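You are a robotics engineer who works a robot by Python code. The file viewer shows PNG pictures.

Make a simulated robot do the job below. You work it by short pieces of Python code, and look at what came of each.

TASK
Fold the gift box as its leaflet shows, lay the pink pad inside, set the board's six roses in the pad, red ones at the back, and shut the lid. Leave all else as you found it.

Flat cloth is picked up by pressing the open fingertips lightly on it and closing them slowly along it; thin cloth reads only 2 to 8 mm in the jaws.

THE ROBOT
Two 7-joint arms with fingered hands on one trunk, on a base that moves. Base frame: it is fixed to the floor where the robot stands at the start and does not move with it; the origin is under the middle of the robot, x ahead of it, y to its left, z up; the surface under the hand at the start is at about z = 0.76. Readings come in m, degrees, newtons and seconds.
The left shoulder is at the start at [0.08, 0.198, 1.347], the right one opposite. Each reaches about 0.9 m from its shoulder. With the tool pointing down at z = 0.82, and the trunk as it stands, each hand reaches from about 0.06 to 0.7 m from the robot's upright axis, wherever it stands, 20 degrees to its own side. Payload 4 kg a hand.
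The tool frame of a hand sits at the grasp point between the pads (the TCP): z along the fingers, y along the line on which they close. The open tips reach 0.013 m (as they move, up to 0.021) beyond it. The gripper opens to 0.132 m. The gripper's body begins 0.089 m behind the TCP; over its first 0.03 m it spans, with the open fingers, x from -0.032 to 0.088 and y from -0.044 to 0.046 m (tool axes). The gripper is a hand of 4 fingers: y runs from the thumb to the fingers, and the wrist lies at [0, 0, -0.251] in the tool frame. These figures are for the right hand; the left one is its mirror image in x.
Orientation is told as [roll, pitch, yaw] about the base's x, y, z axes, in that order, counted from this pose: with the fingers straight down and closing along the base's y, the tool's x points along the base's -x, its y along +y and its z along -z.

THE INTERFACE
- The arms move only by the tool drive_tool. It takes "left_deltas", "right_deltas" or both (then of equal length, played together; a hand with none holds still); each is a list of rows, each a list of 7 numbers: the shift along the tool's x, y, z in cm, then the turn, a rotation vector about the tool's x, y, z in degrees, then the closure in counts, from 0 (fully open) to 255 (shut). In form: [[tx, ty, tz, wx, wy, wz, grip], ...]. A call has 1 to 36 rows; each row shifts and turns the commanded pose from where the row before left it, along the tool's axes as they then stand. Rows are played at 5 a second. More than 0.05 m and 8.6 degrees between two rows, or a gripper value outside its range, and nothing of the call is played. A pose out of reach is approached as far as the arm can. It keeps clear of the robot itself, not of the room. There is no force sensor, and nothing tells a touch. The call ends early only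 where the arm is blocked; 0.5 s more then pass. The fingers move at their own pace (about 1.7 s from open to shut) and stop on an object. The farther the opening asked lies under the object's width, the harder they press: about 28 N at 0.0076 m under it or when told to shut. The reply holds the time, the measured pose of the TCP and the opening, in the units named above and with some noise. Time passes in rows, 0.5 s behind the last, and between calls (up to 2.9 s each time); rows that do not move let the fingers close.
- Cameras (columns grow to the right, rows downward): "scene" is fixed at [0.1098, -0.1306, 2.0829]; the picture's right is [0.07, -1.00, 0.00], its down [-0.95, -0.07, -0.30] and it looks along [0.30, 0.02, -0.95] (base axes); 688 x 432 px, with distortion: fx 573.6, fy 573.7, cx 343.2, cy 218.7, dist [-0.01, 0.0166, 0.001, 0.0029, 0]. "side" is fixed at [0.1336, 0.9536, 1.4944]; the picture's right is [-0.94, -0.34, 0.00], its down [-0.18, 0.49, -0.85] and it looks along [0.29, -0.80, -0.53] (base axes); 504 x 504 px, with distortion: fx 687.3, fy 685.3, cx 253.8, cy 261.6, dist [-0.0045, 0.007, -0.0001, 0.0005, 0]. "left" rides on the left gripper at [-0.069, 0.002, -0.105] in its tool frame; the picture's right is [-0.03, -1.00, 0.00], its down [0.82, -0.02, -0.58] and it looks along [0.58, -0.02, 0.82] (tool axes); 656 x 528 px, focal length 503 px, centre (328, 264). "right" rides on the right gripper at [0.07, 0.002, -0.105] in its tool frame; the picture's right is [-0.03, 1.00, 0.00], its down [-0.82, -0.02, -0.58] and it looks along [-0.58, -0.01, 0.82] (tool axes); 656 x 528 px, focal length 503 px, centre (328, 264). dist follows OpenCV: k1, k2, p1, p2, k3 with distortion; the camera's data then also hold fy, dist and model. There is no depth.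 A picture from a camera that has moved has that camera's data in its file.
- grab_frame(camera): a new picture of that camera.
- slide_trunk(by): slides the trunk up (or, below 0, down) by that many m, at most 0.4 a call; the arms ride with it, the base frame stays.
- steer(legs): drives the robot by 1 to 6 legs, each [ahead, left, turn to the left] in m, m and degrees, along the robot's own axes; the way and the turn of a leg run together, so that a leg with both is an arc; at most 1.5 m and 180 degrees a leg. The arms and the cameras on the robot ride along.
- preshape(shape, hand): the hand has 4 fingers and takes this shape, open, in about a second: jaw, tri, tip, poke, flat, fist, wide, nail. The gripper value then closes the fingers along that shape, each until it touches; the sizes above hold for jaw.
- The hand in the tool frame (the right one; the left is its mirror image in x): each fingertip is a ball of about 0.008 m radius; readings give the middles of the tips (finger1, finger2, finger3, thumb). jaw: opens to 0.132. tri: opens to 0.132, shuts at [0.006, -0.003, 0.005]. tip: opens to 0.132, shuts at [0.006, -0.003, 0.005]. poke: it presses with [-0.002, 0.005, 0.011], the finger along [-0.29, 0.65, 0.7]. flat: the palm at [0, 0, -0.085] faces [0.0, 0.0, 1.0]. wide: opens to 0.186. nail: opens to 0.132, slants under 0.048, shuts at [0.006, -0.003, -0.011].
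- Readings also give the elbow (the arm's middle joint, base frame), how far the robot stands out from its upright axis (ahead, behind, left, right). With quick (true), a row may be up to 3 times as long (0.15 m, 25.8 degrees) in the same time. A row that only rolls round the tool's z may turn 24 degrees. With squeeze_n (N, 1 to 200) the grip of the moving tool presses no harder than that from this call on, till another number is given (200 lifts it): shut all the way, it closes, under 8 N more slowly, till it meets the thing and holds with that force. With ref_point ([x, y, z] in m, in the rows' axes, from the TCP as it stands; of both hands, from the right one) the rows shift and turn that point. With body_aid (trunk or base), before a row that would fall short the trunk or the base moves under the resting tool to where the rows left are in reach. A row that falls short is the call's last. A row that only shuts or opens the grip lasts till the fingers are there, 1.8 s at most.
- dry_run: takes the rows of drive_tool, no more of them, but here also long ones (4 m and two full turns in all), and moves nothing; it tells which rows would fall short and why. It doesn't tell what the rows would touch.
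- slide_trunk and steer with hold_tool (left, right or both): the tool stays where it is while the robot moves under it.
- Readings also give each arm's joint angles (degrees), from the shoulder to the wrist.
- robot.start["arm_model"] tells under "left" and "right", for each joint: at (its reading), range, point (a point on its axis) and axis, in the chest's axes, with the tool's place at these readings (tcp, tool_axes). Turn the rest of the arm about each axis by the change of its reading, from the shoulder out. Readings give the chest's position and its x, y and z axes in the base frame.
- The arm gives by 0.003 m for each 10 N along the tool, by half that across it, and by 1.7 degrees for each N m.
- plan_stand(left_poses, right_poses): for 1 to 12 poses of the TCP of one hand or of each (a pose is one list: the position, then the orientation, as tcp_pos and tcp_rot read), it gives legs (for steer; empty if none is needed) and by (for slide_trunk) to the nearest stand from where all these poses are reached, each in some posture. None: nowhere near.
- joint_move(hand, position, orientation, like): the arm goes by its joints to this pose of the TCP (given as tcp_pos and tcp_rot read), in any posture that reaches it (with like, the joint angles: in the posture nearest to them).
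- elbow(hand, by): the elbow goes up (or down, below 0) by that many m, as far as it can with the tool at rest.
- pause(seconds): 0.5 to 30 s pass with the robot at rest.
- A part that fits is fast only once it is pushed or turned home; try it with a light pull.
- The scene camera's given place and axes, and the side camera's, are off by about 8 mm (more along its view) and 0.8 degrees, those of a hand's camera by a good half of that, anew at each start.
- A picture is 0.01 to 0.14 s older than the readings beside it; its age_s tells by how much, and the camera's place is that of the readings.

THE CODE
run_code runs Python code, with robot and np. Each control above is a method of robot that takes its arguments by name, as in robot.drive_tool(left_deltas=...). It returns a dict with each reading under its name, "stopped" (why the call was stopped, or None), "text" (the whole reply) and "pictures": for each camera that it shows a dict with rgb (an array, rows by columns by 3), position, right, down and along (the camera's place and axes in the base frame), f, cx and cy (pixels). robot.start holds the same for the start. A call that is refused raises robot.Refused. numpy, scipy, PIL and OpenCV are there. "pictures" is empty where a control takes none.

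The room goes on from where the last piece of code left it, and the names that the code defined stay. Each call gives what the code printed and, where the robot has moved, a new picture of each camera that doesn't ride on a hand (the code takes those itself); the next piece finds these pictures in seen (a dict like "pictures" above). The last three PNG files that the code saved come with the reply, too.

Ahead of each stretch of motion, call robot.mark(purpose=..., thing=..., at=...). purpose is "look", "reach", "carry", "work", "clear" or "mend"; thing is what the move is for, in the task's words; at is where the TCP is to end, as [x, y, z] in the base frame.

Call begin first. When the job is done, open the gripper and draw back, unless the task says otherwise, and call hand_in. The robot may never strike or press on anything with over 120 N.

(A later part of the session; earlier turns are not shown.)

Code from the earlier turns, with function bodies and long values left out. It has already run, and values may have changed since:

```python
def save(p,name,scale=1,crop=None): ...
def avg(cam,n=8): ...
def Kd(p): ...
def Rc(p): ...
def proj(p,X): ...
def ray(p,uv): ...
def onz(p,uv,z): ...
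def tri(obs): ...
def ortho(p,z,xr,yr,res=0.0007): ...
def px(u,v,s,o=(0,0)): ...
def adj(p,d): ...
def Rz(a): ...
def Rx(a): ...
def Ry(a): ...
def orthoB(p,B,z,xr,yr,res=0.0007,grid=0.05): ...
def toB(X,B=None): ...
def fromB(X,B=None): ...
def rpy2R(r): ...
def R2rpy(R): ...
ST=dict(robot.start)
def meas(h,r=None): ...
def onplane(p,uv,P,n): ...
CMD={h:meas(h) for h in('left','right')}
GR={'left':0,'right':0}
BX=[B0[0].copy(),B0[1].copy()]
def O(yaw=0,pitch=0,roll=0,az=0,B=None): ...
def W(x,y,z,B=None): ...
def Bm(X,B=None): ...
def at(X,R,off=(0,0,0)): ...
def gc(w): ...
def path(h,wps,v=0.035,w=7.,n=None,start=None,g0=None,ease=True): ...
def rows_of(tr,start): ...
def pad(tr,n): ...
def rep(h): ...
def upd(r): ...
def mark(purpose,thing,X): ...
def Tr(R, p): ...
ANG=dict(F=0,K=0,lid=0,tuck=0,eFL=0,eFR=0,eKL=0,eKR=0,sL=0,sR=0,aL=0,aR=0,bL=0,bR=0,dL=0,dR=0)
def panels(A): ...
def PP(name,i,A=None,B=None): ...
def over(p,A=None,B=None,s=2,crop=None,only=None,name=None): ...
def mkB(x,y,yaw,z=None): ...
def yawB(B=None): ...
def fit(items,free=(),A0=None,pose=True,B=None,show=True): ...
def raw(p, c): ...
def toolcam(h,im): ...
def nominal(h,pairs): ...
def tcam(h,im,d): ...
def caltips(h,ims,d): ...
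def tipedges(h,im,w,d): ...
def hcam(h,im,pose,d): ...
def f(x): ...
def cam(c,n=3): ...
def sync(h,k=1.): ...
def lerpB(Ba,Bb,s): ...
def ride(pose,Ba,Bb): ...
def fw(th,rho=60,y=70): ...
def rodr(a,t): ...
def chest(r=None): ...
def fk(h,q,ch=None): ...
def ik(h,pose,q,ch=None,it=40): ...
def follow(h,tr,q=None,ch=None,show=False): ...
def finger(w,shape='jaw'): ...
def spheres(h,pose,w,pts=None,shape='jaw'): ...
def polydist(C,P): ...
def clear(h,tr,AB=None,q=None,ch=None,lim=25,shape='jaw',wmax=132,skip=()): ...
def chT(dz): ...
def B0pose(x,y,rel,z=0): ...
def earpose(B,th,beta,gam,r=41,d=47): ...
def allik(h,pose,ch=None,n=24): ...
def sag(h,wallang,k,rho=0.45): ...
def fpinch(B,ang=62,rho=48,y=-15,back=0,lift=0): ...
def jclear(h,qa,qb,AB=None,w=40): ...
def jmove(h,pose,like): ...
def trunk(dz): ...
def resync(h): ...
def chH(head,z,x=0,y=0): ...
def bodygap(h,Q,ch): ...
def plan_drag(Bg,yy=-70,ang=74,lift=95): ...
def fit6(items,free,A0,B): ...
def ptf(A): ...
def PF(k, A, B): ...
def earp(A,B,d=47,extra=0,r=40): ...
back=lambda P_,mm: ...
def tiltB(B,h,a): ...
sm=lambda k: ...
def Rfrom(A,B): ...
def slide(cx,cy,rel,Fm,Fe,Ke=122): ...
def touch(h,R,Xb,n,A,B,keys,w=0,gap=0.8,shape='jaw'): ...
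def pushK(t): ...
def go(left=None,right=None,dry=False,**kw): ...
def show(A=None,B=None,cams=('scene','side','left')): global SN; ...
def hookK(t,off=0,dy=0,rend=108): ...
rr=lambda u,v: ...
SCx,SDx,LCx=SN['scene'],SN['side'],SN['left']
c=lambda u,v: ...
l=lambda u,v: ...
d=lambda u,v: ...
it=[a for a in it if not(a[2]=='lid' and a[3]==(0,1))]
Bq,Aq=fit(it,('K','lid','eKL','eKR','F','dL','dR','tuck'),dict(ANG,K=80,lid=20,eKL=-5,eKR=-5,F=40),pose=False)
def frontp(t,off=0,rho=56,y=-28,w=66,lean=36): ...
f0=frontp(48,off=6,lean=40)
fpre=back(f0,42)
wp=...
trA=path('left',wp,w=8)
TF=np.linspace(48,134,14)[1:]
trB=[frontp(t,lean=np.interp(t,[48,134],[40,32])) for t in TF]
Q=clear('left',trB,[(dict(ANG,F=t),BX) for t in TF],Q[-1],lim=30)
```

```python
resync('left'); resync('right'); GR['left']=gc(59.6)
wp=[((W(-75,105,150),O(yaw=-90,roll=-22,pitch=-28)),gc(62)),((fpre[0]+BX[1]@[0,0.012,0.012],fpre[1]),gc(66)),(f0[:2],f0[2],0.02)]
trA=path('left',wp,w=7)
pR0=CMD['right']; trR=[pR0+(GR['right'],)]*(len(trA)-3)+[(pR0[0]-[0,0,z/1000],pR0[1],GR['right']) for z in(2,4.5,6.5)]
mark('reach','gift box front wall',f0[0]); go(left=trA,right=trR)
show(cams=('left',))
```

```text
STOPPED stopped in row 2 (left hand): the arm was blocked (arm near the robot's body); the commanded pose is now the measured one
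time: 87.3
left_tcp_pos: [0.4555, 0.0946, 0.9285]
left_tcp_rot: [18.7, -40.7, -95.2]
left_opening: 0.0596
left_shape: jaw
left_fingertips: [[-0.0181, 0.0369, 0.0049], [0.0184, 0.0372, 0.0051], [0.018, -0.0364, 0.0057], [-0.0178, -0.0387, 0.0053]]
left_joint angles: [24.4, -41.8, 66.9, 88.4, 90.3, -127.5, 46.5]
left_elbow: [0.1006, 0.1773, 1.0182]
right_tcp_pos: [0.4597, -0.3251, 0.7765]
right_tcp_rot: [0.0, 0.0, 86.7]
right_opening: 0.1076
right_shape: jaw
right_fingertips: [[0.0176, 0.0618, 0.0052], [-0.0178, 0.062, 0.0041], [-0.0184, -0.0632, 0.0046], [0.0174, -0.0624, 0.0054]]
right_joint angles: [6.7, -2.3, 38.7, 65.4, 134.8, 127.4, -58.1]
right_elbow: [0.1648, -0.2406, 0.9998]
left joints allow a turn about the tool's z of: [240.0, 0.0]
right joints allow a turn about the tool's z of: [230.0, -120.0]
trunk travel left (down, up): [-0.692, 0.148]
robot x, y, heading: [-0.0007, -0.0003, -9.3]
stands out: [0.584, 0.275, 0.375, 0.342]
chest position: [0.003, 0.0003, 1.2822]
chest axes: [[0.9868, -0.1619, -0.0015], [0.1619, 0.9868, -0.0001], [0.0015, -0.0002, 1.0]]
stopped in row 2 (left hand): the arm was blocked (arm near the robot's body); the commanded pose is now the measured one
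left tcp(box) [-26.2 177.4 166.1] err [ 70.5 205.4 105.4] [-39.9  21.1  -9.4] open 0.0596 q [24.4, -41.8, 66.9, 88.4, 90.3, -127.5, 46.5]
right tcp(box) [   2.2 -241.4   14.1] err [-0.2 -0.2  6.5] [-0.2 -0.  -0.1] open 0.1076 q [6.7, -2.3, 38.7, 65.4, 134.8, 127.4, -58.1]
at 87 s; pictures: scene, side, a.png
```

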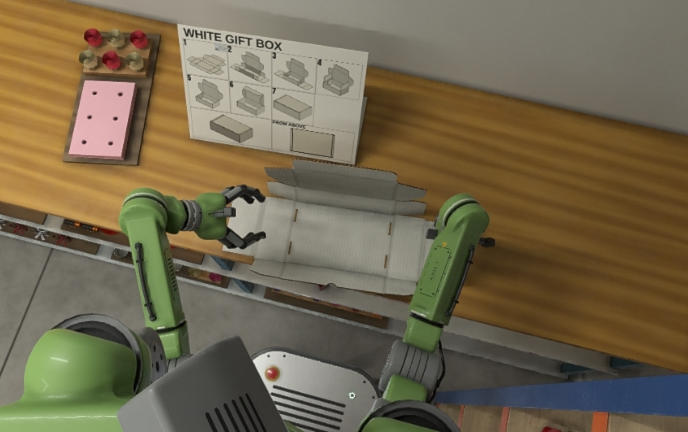

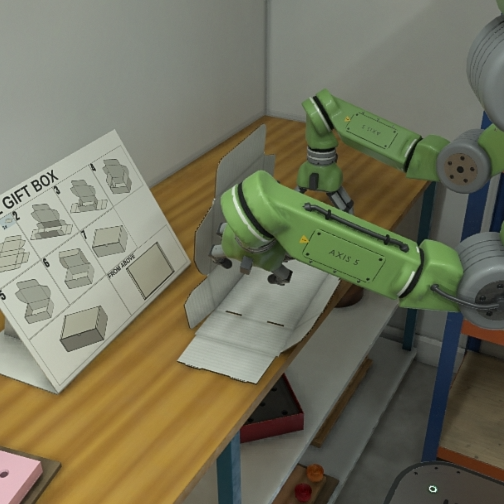

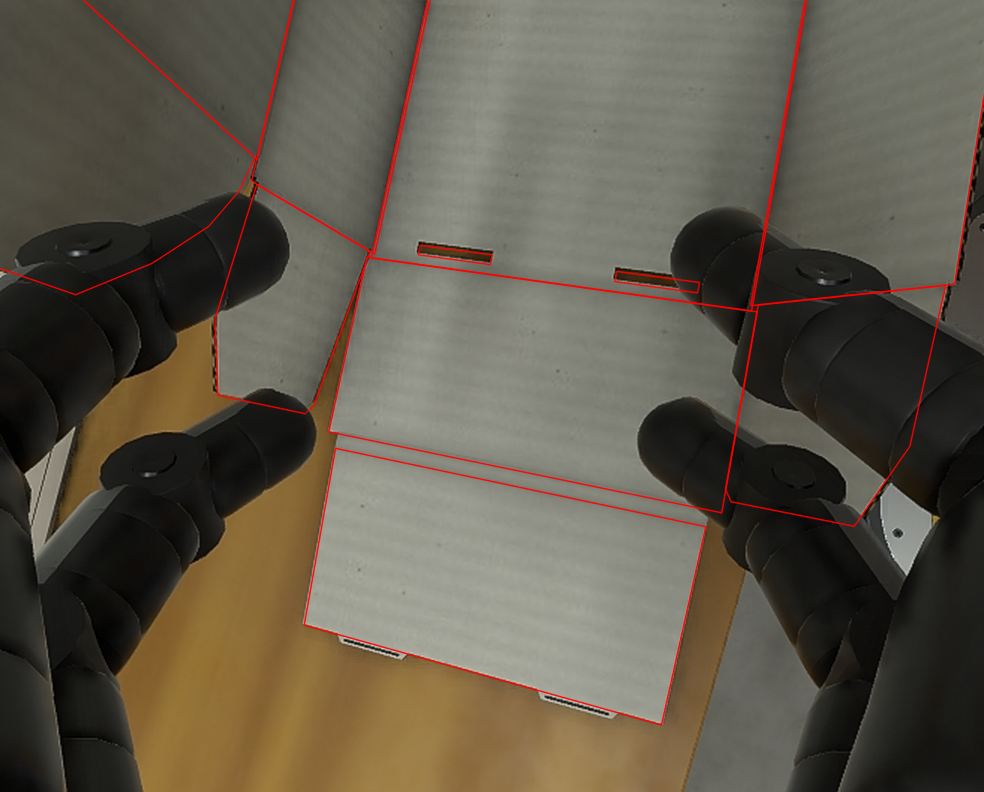

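```python
resync('left'); resync('right')
mark('mend','left arm posture',CMD['left'][0])
r=robot.elbow(hand='left',by=-0.06); upd(r); print(r['stopped'],ST['left_elbow']); rep('left'); rep('right')
resync('left')
wp=[((W(-25,130,145),O(yaw=-90,roll=-14,pitch=-12)),gc(62)),((W(-80,35,130),O(yaw=-90,roll=-3,pitch=-26)),gc(64)),((fpre[0]+BX[1]@[0,0.006,0.008],fpre[1]),gc(66)),(f0[:2],f0[2],0.02)]
trA=path('left',wp,w=7)
Q=clear('left',trA,(ANG,BX),lim=30); print(np.round(Q[:,:4]).astype(int).tolist())
go(left=trA,dry=True);
```

```text
None [0.1027, 0.1791, 1.0181]
left tcp(box) [-26.2 177.4 165.6] err [ 0.   0.  -0.5] [0. 0. 0.] open 0.0596 q [24.4, -41.3, 66.5, 89.0, 90.9, -128.3, 47.5]
right tcp(box) [   2.3 -241.2   14.2] err [0.1 0.2 0.1] [0. 0. 0.] open 0.1077 q [6.6, -2.5, 39.3, 65.5, 134.3, 128.1, -58.5]
left maxerr 0.0 at 5 margins [42. 26. 24. 49. 76. 28. 71.] end [ -61.  -30.   45.   88.   -4. -104.   96.] maxstep 12.0
   {'F/fing': (6, 13), 'F/tip': (7, 13), 'table/tip': (25, 13)}
[[21, -40, 68, 88], [15, -39, 70, 87], [8, -38, 71, 85], [1, -37, 71, 85], [-5, -36, 69, 88], [-14, -37, 65, 93], [-25, -38, 62, 97], [-38, -39, 60, 98], [-50, -38, 56, 98], [-62, -36, 52, 96], [-65, -35, 50, 93], [-65, -33, 48, 91], [-62, -31, 46, 89], [-61, -30, 45, 88]]
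dry 14 every row is in reach
left fingertips at the last pose, as now bent (base frame): [[0.403, -0.125, 0.843], [0.405, -0.089, 0.843], [0.348, -0.086, 0.795], [0.345, -0.122, 0.794]]
at 89 s; pictures: scene, side
```

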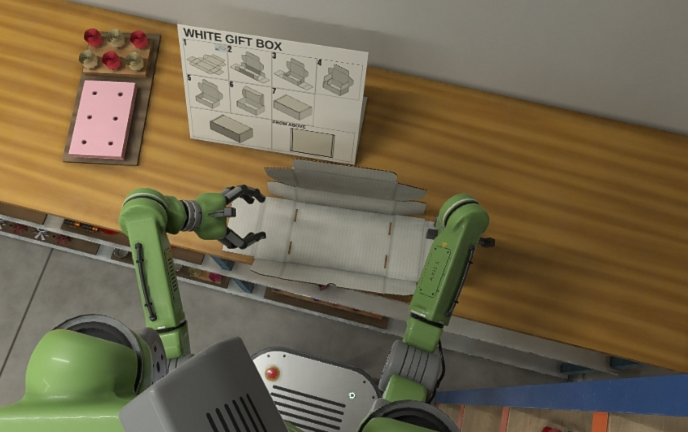

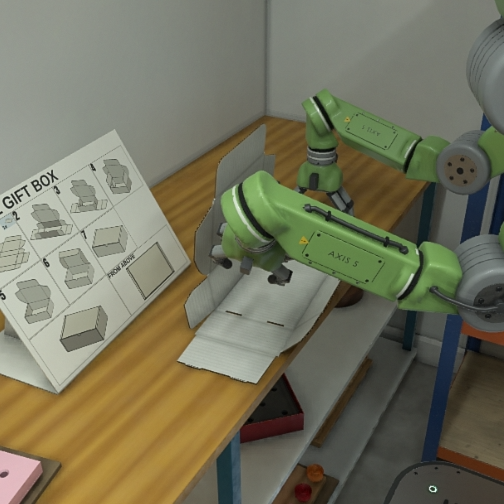

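```python
wp=[((W(-10,160,150),O(yaw=-90,roll=-26,pitch=-4)),gc(60),0.02),((W(-22,105,135),O(yaw=-90,roll=-8,pitch=-8)),gc(62)),((W(-75,20,125),O(yaw=-90,roll=-1,pitch=-24)),gc(64)),((fpre[0]+BX[1]@[0,0.004,0.006],fpre[1]),gc(66)),(f0[:2],f0[2],0.02)]
trA=path('left',wp,w=6)
Q=clear('left',trA,(ANG,BX),lim=30); print(np.round(Q[:,:2]).astype(int).tolist())
mark('reach','gift box front wall',f0[0]); r=go(left=trA)
if r['stopped']: resync('left')
show(cams=('left',))
```

```text
left maxerr 0.0 at 6 margins [42. 27. 20. 52. 74. 20. 71.] end [ -61.  -30.   44.   89.   -4. -104.   96.] maxstep 12.0
   {'F/fing': (6, 15), 'F/tip': (7, 15), 'dL/fing': (24, 4), 'table/tip': (25, 15)}
[[22, -39], [18, -36], [14, -33], [10, -30], [5, -30], [-2, -30], [-11, -30], [-19, -31], [-30, -32], [-40, -33], [-51, -34], [-61, -35], [-65, -34], [-65, -33], [-62, -31], [-61, -30]]
left tcp(box) [-97.9 -26.3  61.4] err [-1.2  1.7  0.7] [ 0.1  0.1 -0.1] open 0.0647 q [-61.0, -32.4, 47.6, 87.7, -3.9, -103.7, 96.5]
at 93 s; pictures: scene, side, a.png
```

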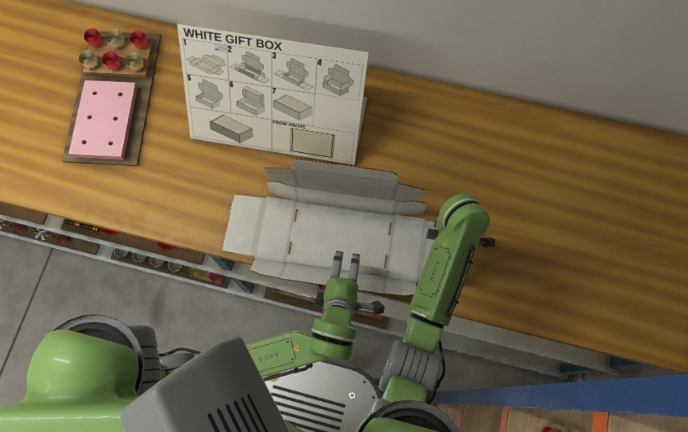

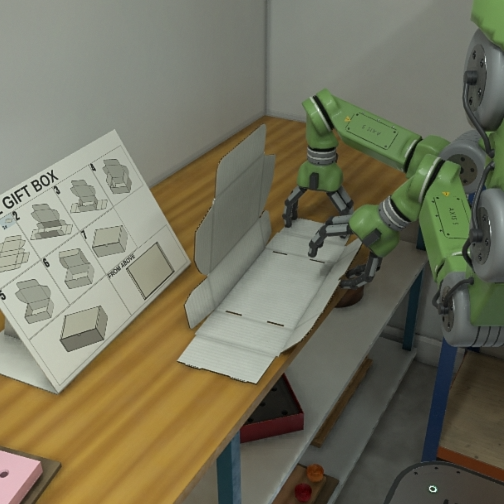

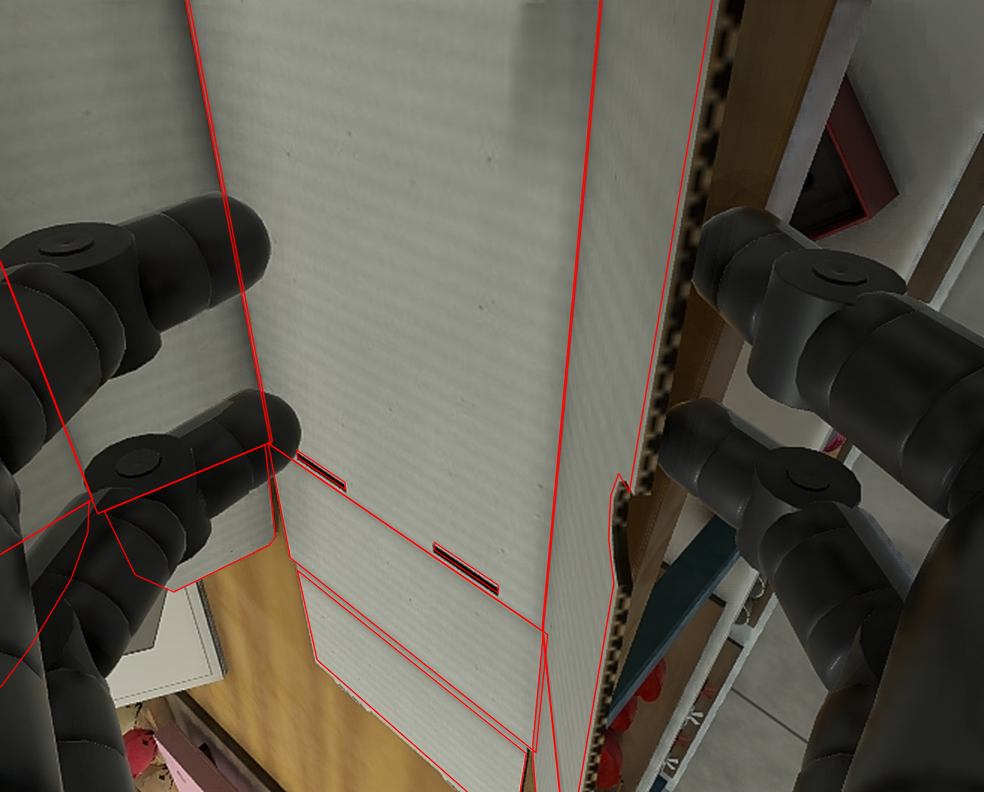

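```python
sync('left'); resync('right'); pR0=CMD['right']
trR=[(pR0[0]-[0,0,z/1000],pR0[1],GR['right']) for z in(3.5,7)]
TF=np.r_[48,48,np.linspace(48,130,13)[1:],134,137]; trB=[frontp(t,off=(4 if t==48 else 0),lean=np.interp(t,[48,137],[40,32])) for t in TF]
mark('work','gift box front wall',trB[-1][0]); r=go(left=trB,right=trR)
show(dict(ANG,F=137))
```

```text
left tcp(box) [-10.5 -27.9  71.6] err [-1.1  0.1  1.4] [-0.2 -0.1  0.1] open 0.0631 q [-43.7, -20.3, 49.4, 78.1, 8.4, -103.1, 79.2]
right tcp(box) [   2.4 -241.8   14.1] err [1.5 0.2 6.3] [ 0.1  0.4 -0.4] open 0.1078 q [6.6, -2.4, 40.8, 63.3, 134.5, 127.8, -57.7]
at 97 s; pictures: scene, side, a.png, b.png, c.png
```

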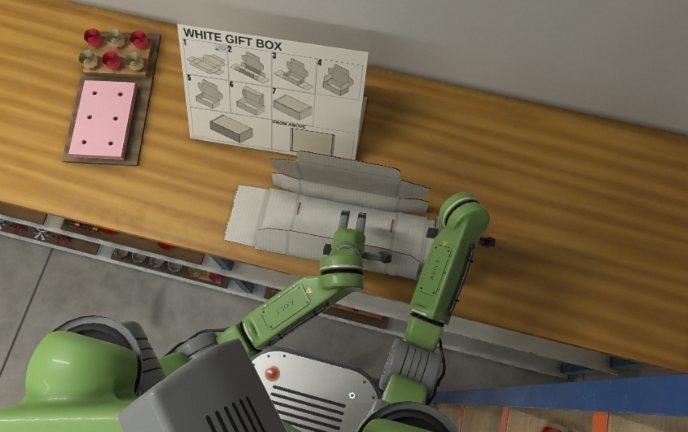

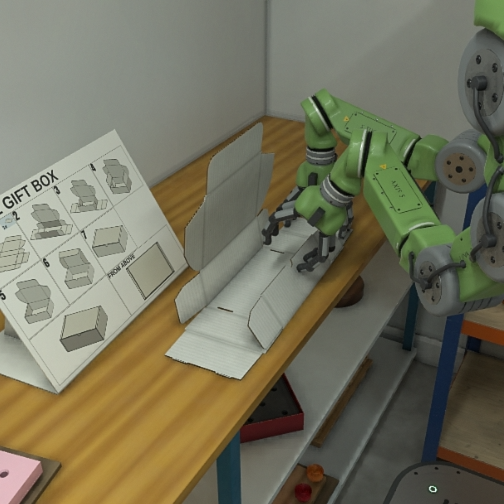

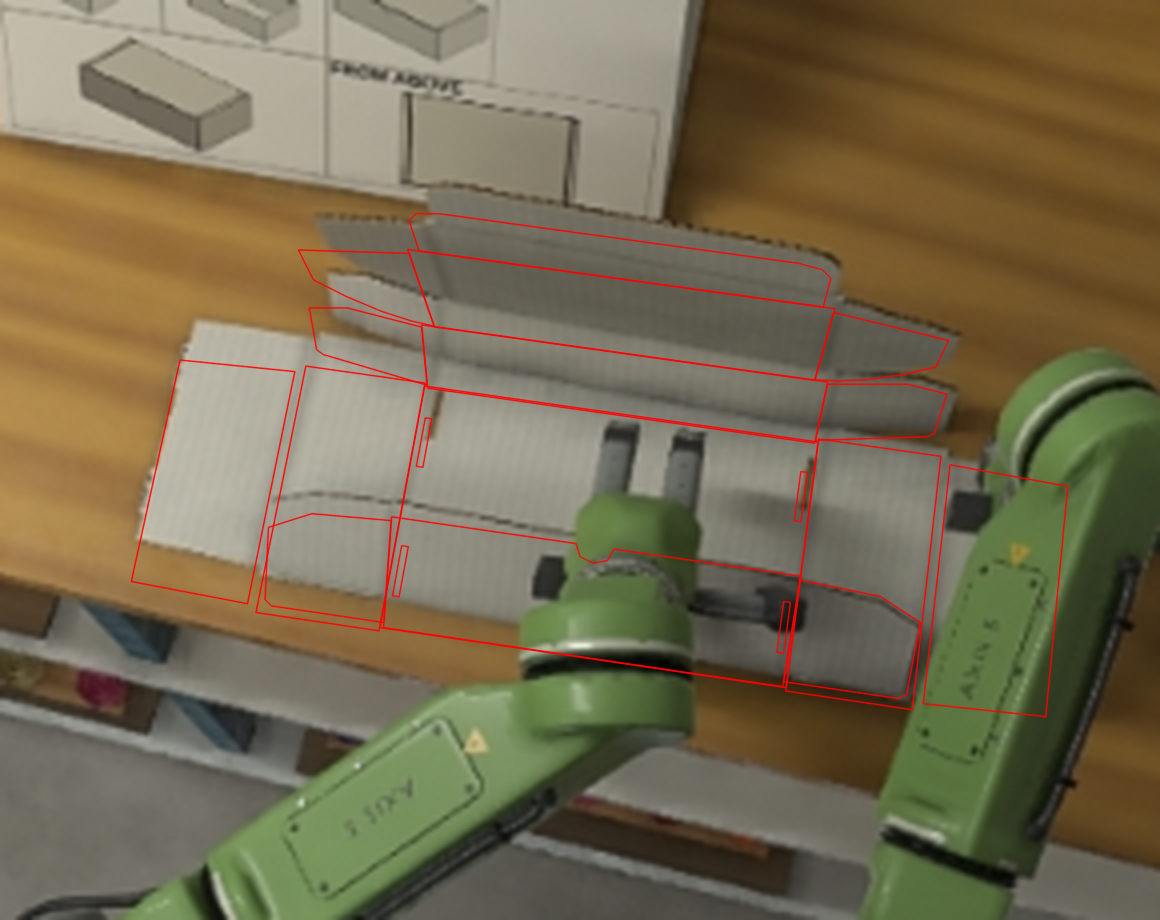

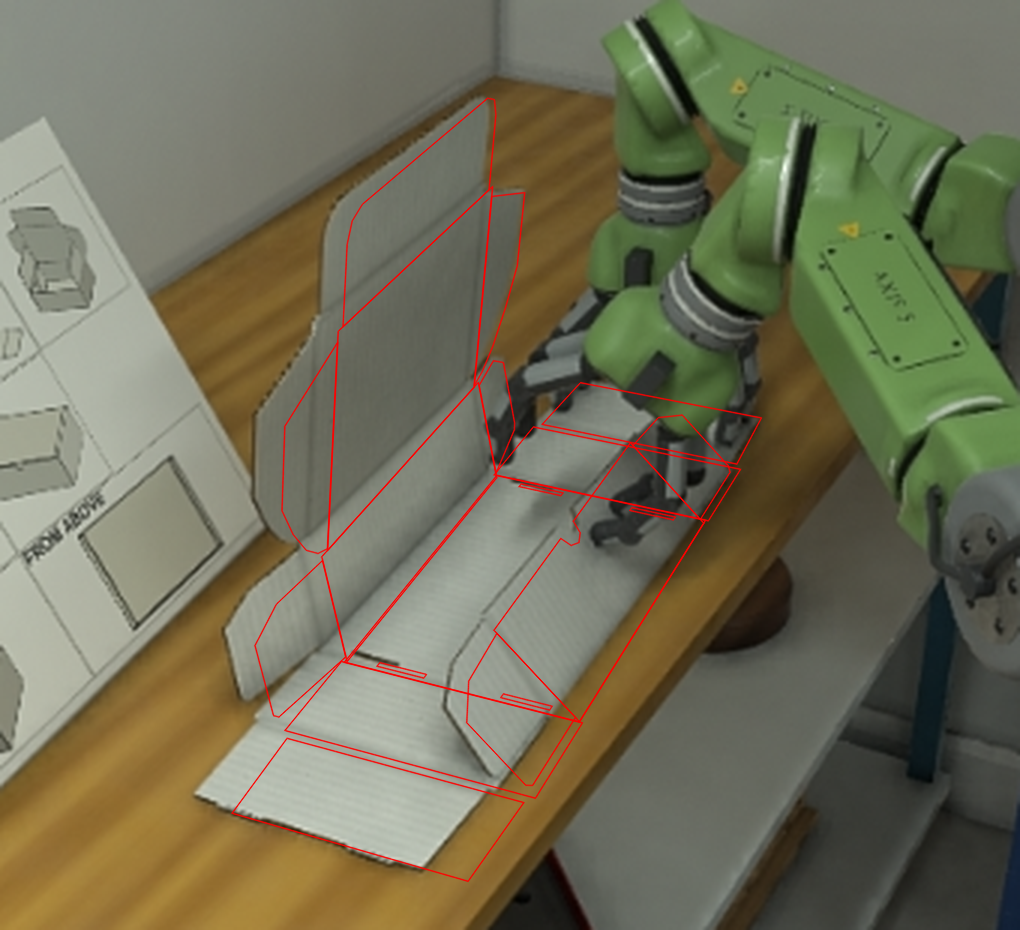

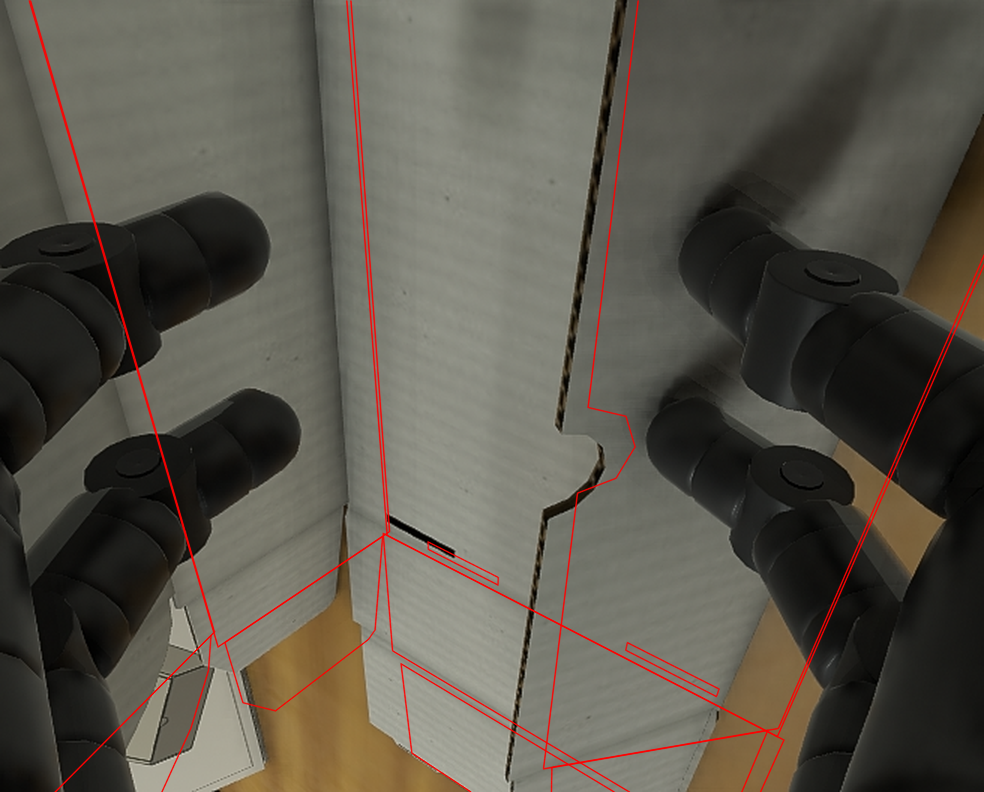

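```python
def pk():
    global c,d,l,rr
    S=dict(SN)
    c=lambda u,v:(S['scene'],px(u,v,4,(190,105))); l=lambda u,v:(S['left'],px(u,v,1.5)); d=lambda u,v:(S['side'],px(u,v,3,(100,90))); rr=lambda u,v:(S['right'],px(u,v,1.5))
pk()
it=[c(197,320)+('bL',2),c(137,539)+('bL',3),c(435,416)+('slotL1',None),c(809,484)+('slotR1',None),c(317,215)+('dL',5),c(959,332)+('dR',5),d(194,795)+('bL',2),d(422,868)+('bL',3),d(377,659)+('slotL1',None),d(446,706)+('eFL',3),l(421,536)+('slotL1',None),l(560,430)+('F',7),l(546,515)+('F',3),l(607,100)+('F',(7,8)),c(274,499)+('eFL',3)]
Bq,Aq=fit(it,('F','K','eFL'),dict(ANG,F=128)); BX[:]=Bq; ANG.update(Aq)
p,R=meas('left'); print([Bm(p+R@t) for t in ST['left_fingertips']])
sync('left')
trB=[frontp(t,lean=32,rho=54,y=-26) for t in(131,135,138,140)]
print([Bm(t[0]-CMD['left'][0]+BX[0]) for t in trB])
```

```text
pose [ 0.4842 -0.0869  0.7624] -5.9 in B0 [ 11.1 233.1   0. ] {'F': np.float64(125.1), 'K': np.float64(79.2), 'eFL': np.float64(0.5)} res [0.7 0.5 0.3 0.3 0.2 0.2 0.9 0.5 0.1 0.6 1.1 1.2 0.6 0.7 0.9]
[array([ 15.5, -42.6,  88.8]), array([13.3, -6.9, 88.5]), array([-53.5, -10. ,  47.2]), array([-51.4, -46.2,  46.9])]
[array([6.6, 0.7, 0.5]), array([ 9.8,  0.7, -1.6]), array([12.1,  0.7, -3.3]), array([13.6,  0.7, -4.5])]
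at 97 s; pictures: none, as the robot has not moved
```

```python
mark('work','gift box front wall',trB[-1][0]); r=go(left=trB)
show(dict(ANG,F=140))
```

```text
left tcp(box) [ -9.3 -25.2  68.6] err [-0.8  0.8  1.5] [-0.2 -0.   0.2] open 0.065 q [-41.3, -19.0, 48.5, 77.3, 9.0, -100.2, 73.9]
at 98 s; pictures: scene, side, a.png, b.png, c.png
```

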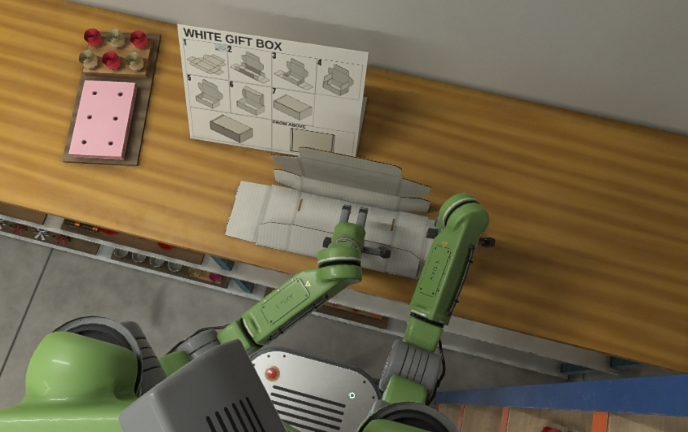

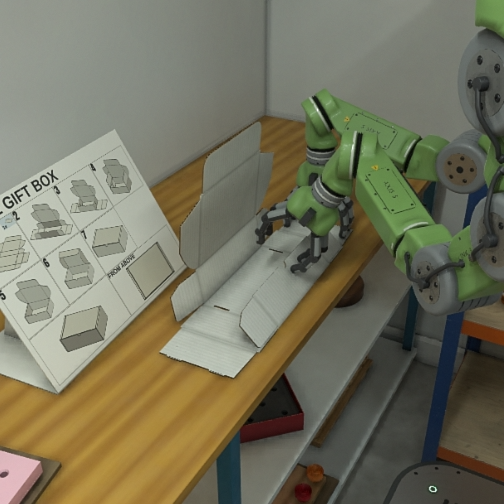

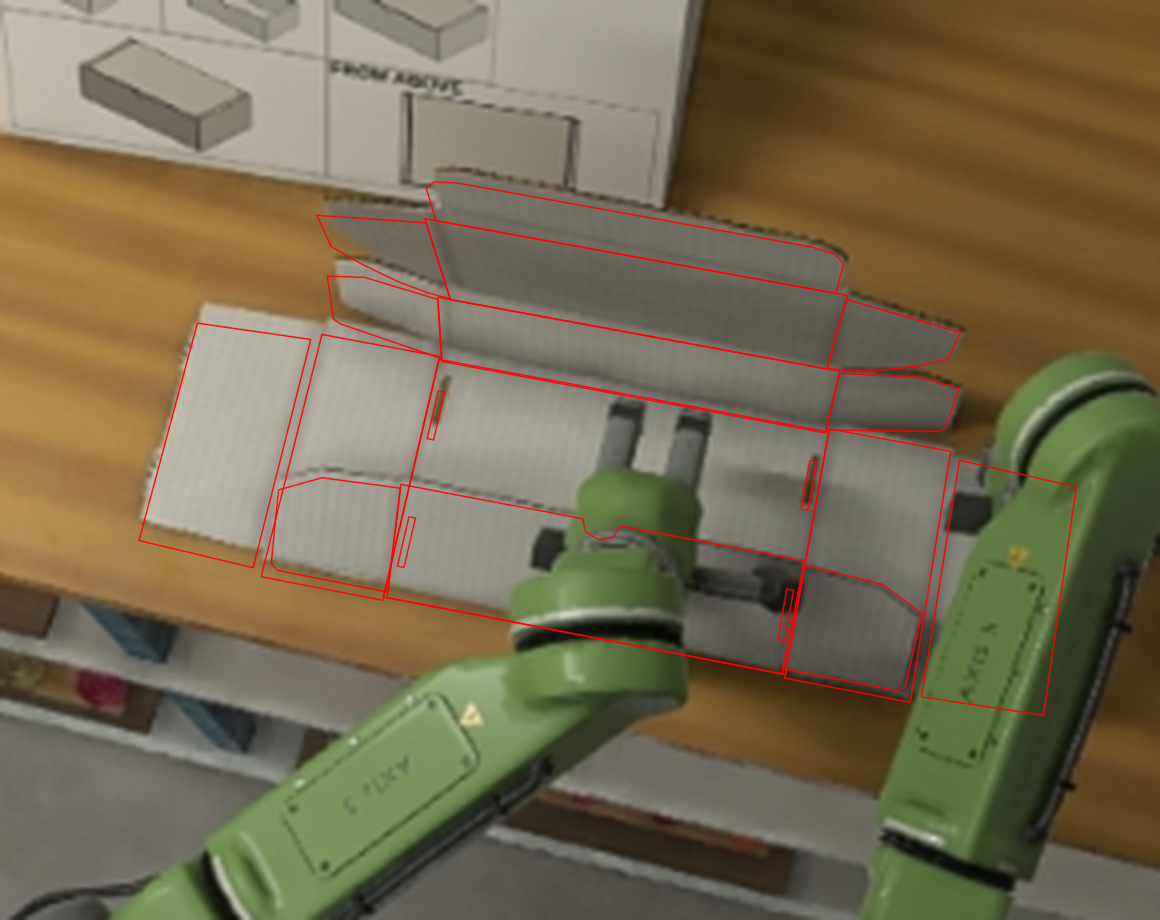

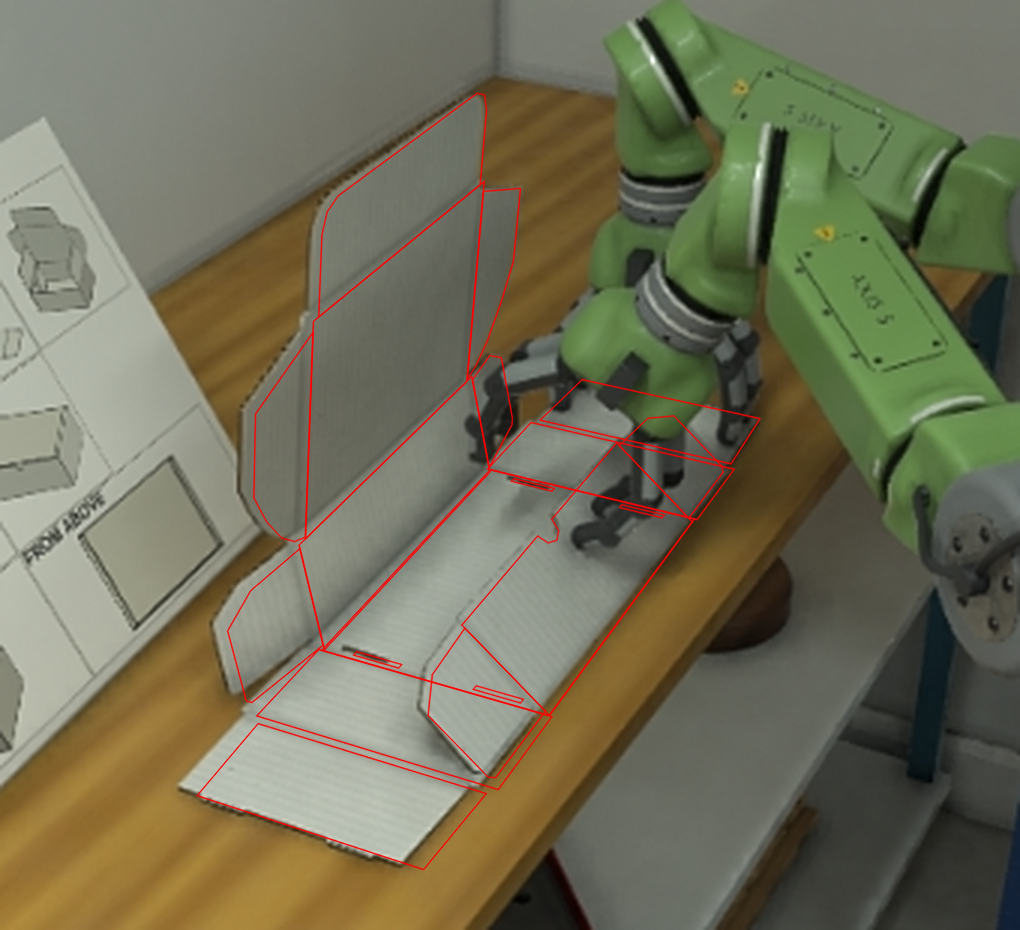

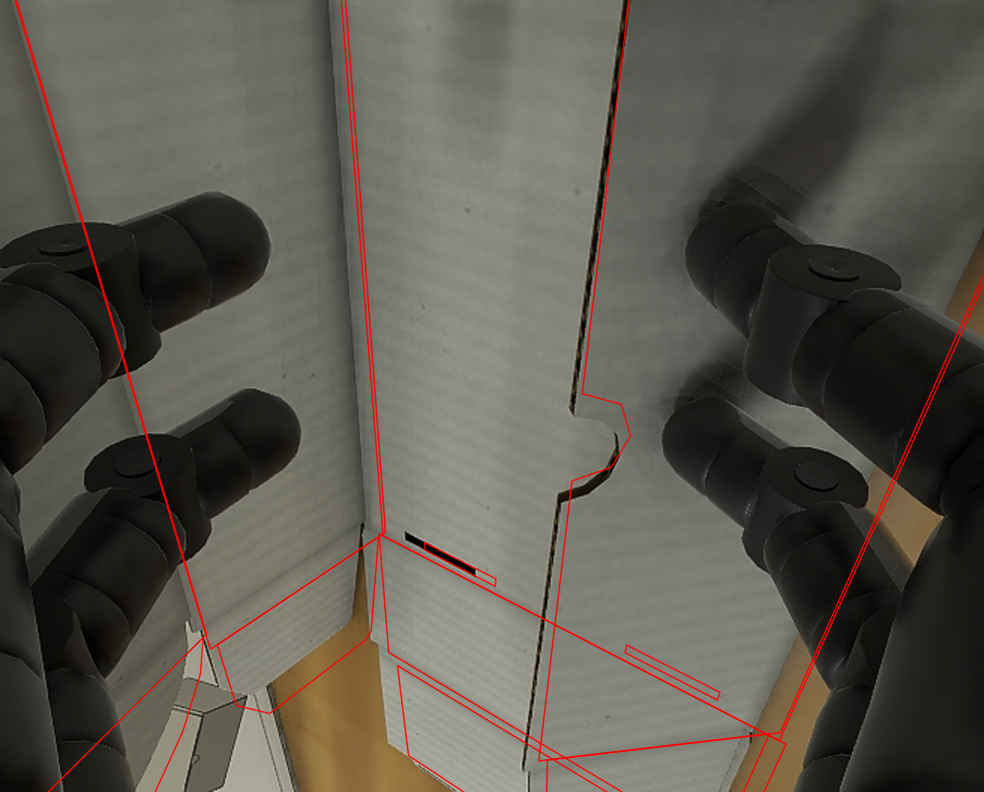

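```python
pL0=CMD['left']; trB=[(pL0[0]-[0,0,z/1000]-BX[1][:,0]*z*0.0002,pL0[1],GR['left']) for z in(2.5,5,6.5)]
mark('work','gift box front wall',trB[-1][0]); r=go(left=trB)
show(dict(ANG,F=140))
```

```text
left tcp(box) [-10.4 -27.4  63.1] err [-0.6 -1.4  2.5] [-0.2  0.1  0.1] open 0.064 q [-41.6, -19.0, 48.0, 77.0, 8.5, -99.5, 74.0]
at 99 s; pictures: scene, side, a.png, b.png, c.png
```

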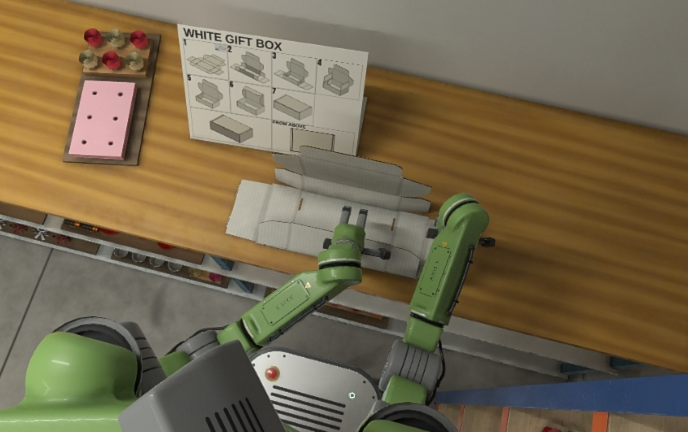

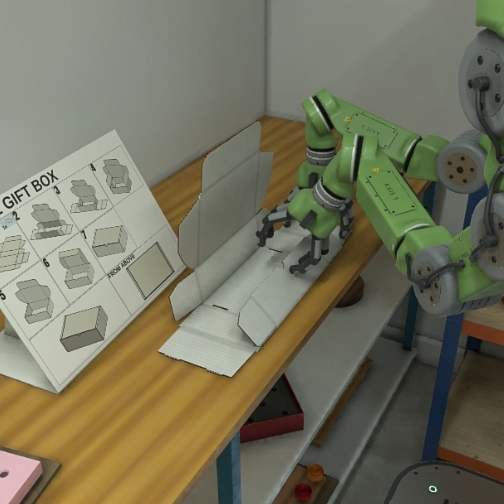

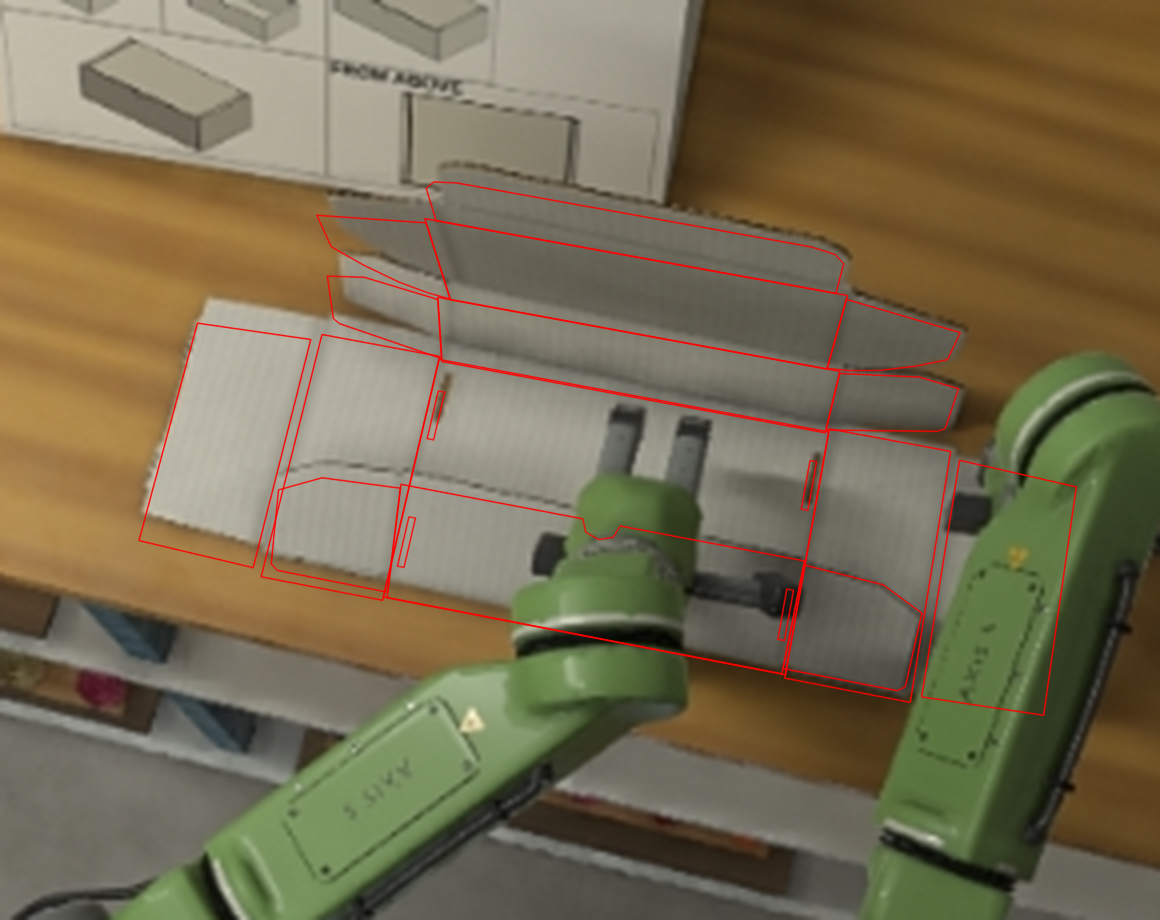

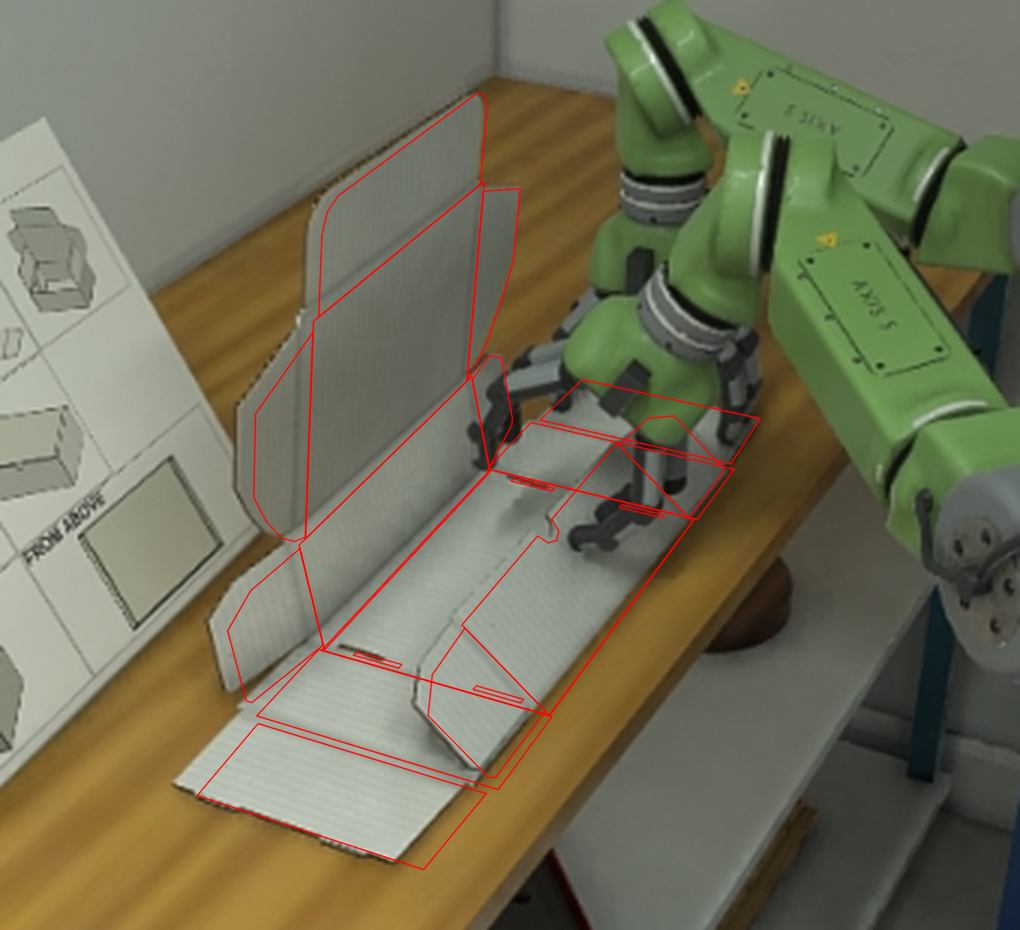

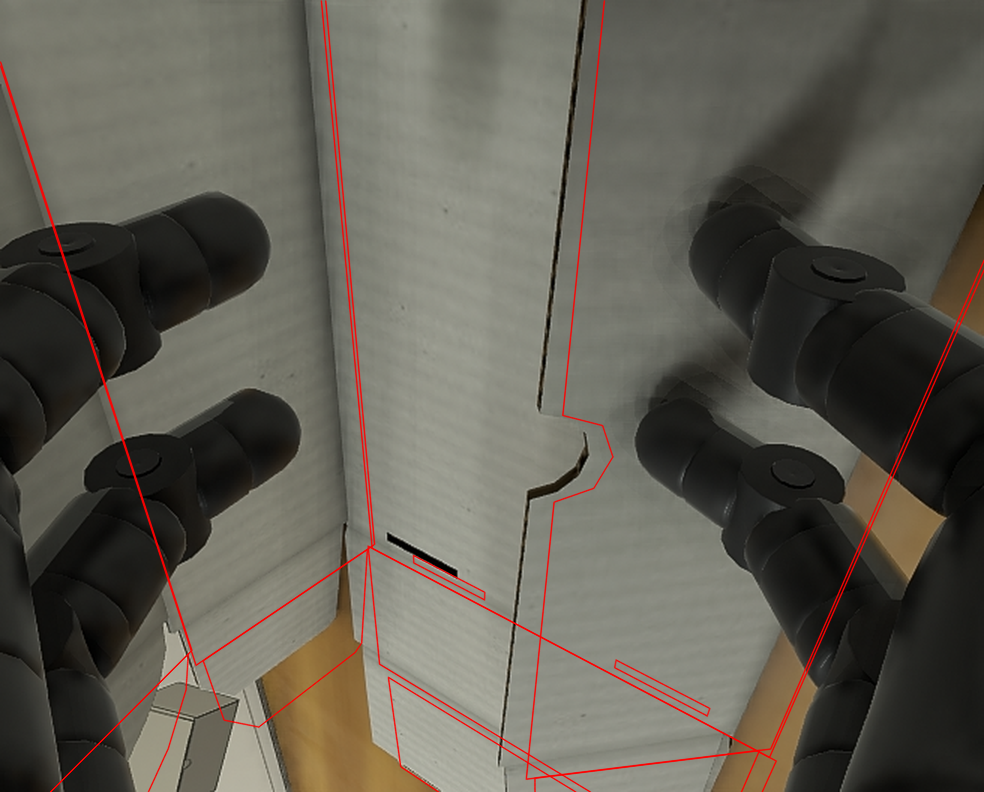

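```python
pk()
it=[c(209,297)+('bL',2),c(143,513)+('bL',3),c(444,398)+('slotL1',None),c(814,478)+('slotR1',None),c(328,192)+('dL',5),c(966,326)+('dR',5),d(173,783)+('bL',2),d(394,861)+('bL',3),d(361,652)+('slotL1',None),d(414,705)+('eFL',3),l(422,555)+('slotL1',None),l(540,410)+('F',7),l(528,497)+('F',3),l(574,100)+('F',(7,8)),c(285,471)+('eFL',3)]
Bq,Aq=fit(it,('F','K','eFL'),dict(ANG,F=136)); BX[:]=Bq; ANG.update(Aq)
TF=np.linspace(ANG['F']-4,70,9); trB=[frontp(t,off=1,lean=np.interp(t,[70,137],[18,32]),rho=np.interp(t,[70,137],[46,50]),y=-24,w=np.interp(t,[70,137],[44,66])) for t in TF]
Q=clear('left',trB,[(dict(ANG,F=max(t,75)),BX) for t in TF],lim=30)
pR0=meas('right'); trR=[(CMD['right'][0]+[0,0,z/1000],CMD['right'][1],GR['right']) for z in(0,0,0,0,0,2,4,6)]
mark('clear','gift box front wall',trB[-1][0]); r=go(left=trB,right=trR)
show(dict(ANG,F=75))
```

```text
pose [ 0.4906 -0.0898  0.7624] -8.0 in B0 [ 17.9 231.3   0. ] {'F': np.float64(136.8), 'K': np.float64(78.5), 'eFL': np.float64(-1.4)} res [0.8 0.6 0.5 1.1 1.2 1.4 1.1 0.4 1.1 0.8 1.2 1.6 0.3 0.4 0.5]
left maxerr 0.0 at 0 margins [ 66.  44.  41.  70. 138.  49.  94.] end [ -41.  -22.   54.   75.   26. -115.   78.] maxstep 3.0
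   {'F/tip': (3, 0), 'F/fing': (4, 7)}
left tcp(box) [-74.5 -26.1  50.1] err [-0.  -2.1 -2.8] [ 0.2 -0.4  0.1] open 0.0281 q [-41.6, -23.1, 54.8, 75.2, 25.1, -114.2, 78.5]
right tcp(box) [   1.7 -238.5   14.3] err [ 0.7 -0.5  0.5] [0.2 0.  0.1] open 0.1066 q [6.8, -3.4, 41.3, 64.3, 134.6, 127.8, -58.4]
at 102 s; pictures: scene, side, a.png, b.png, c.png
```

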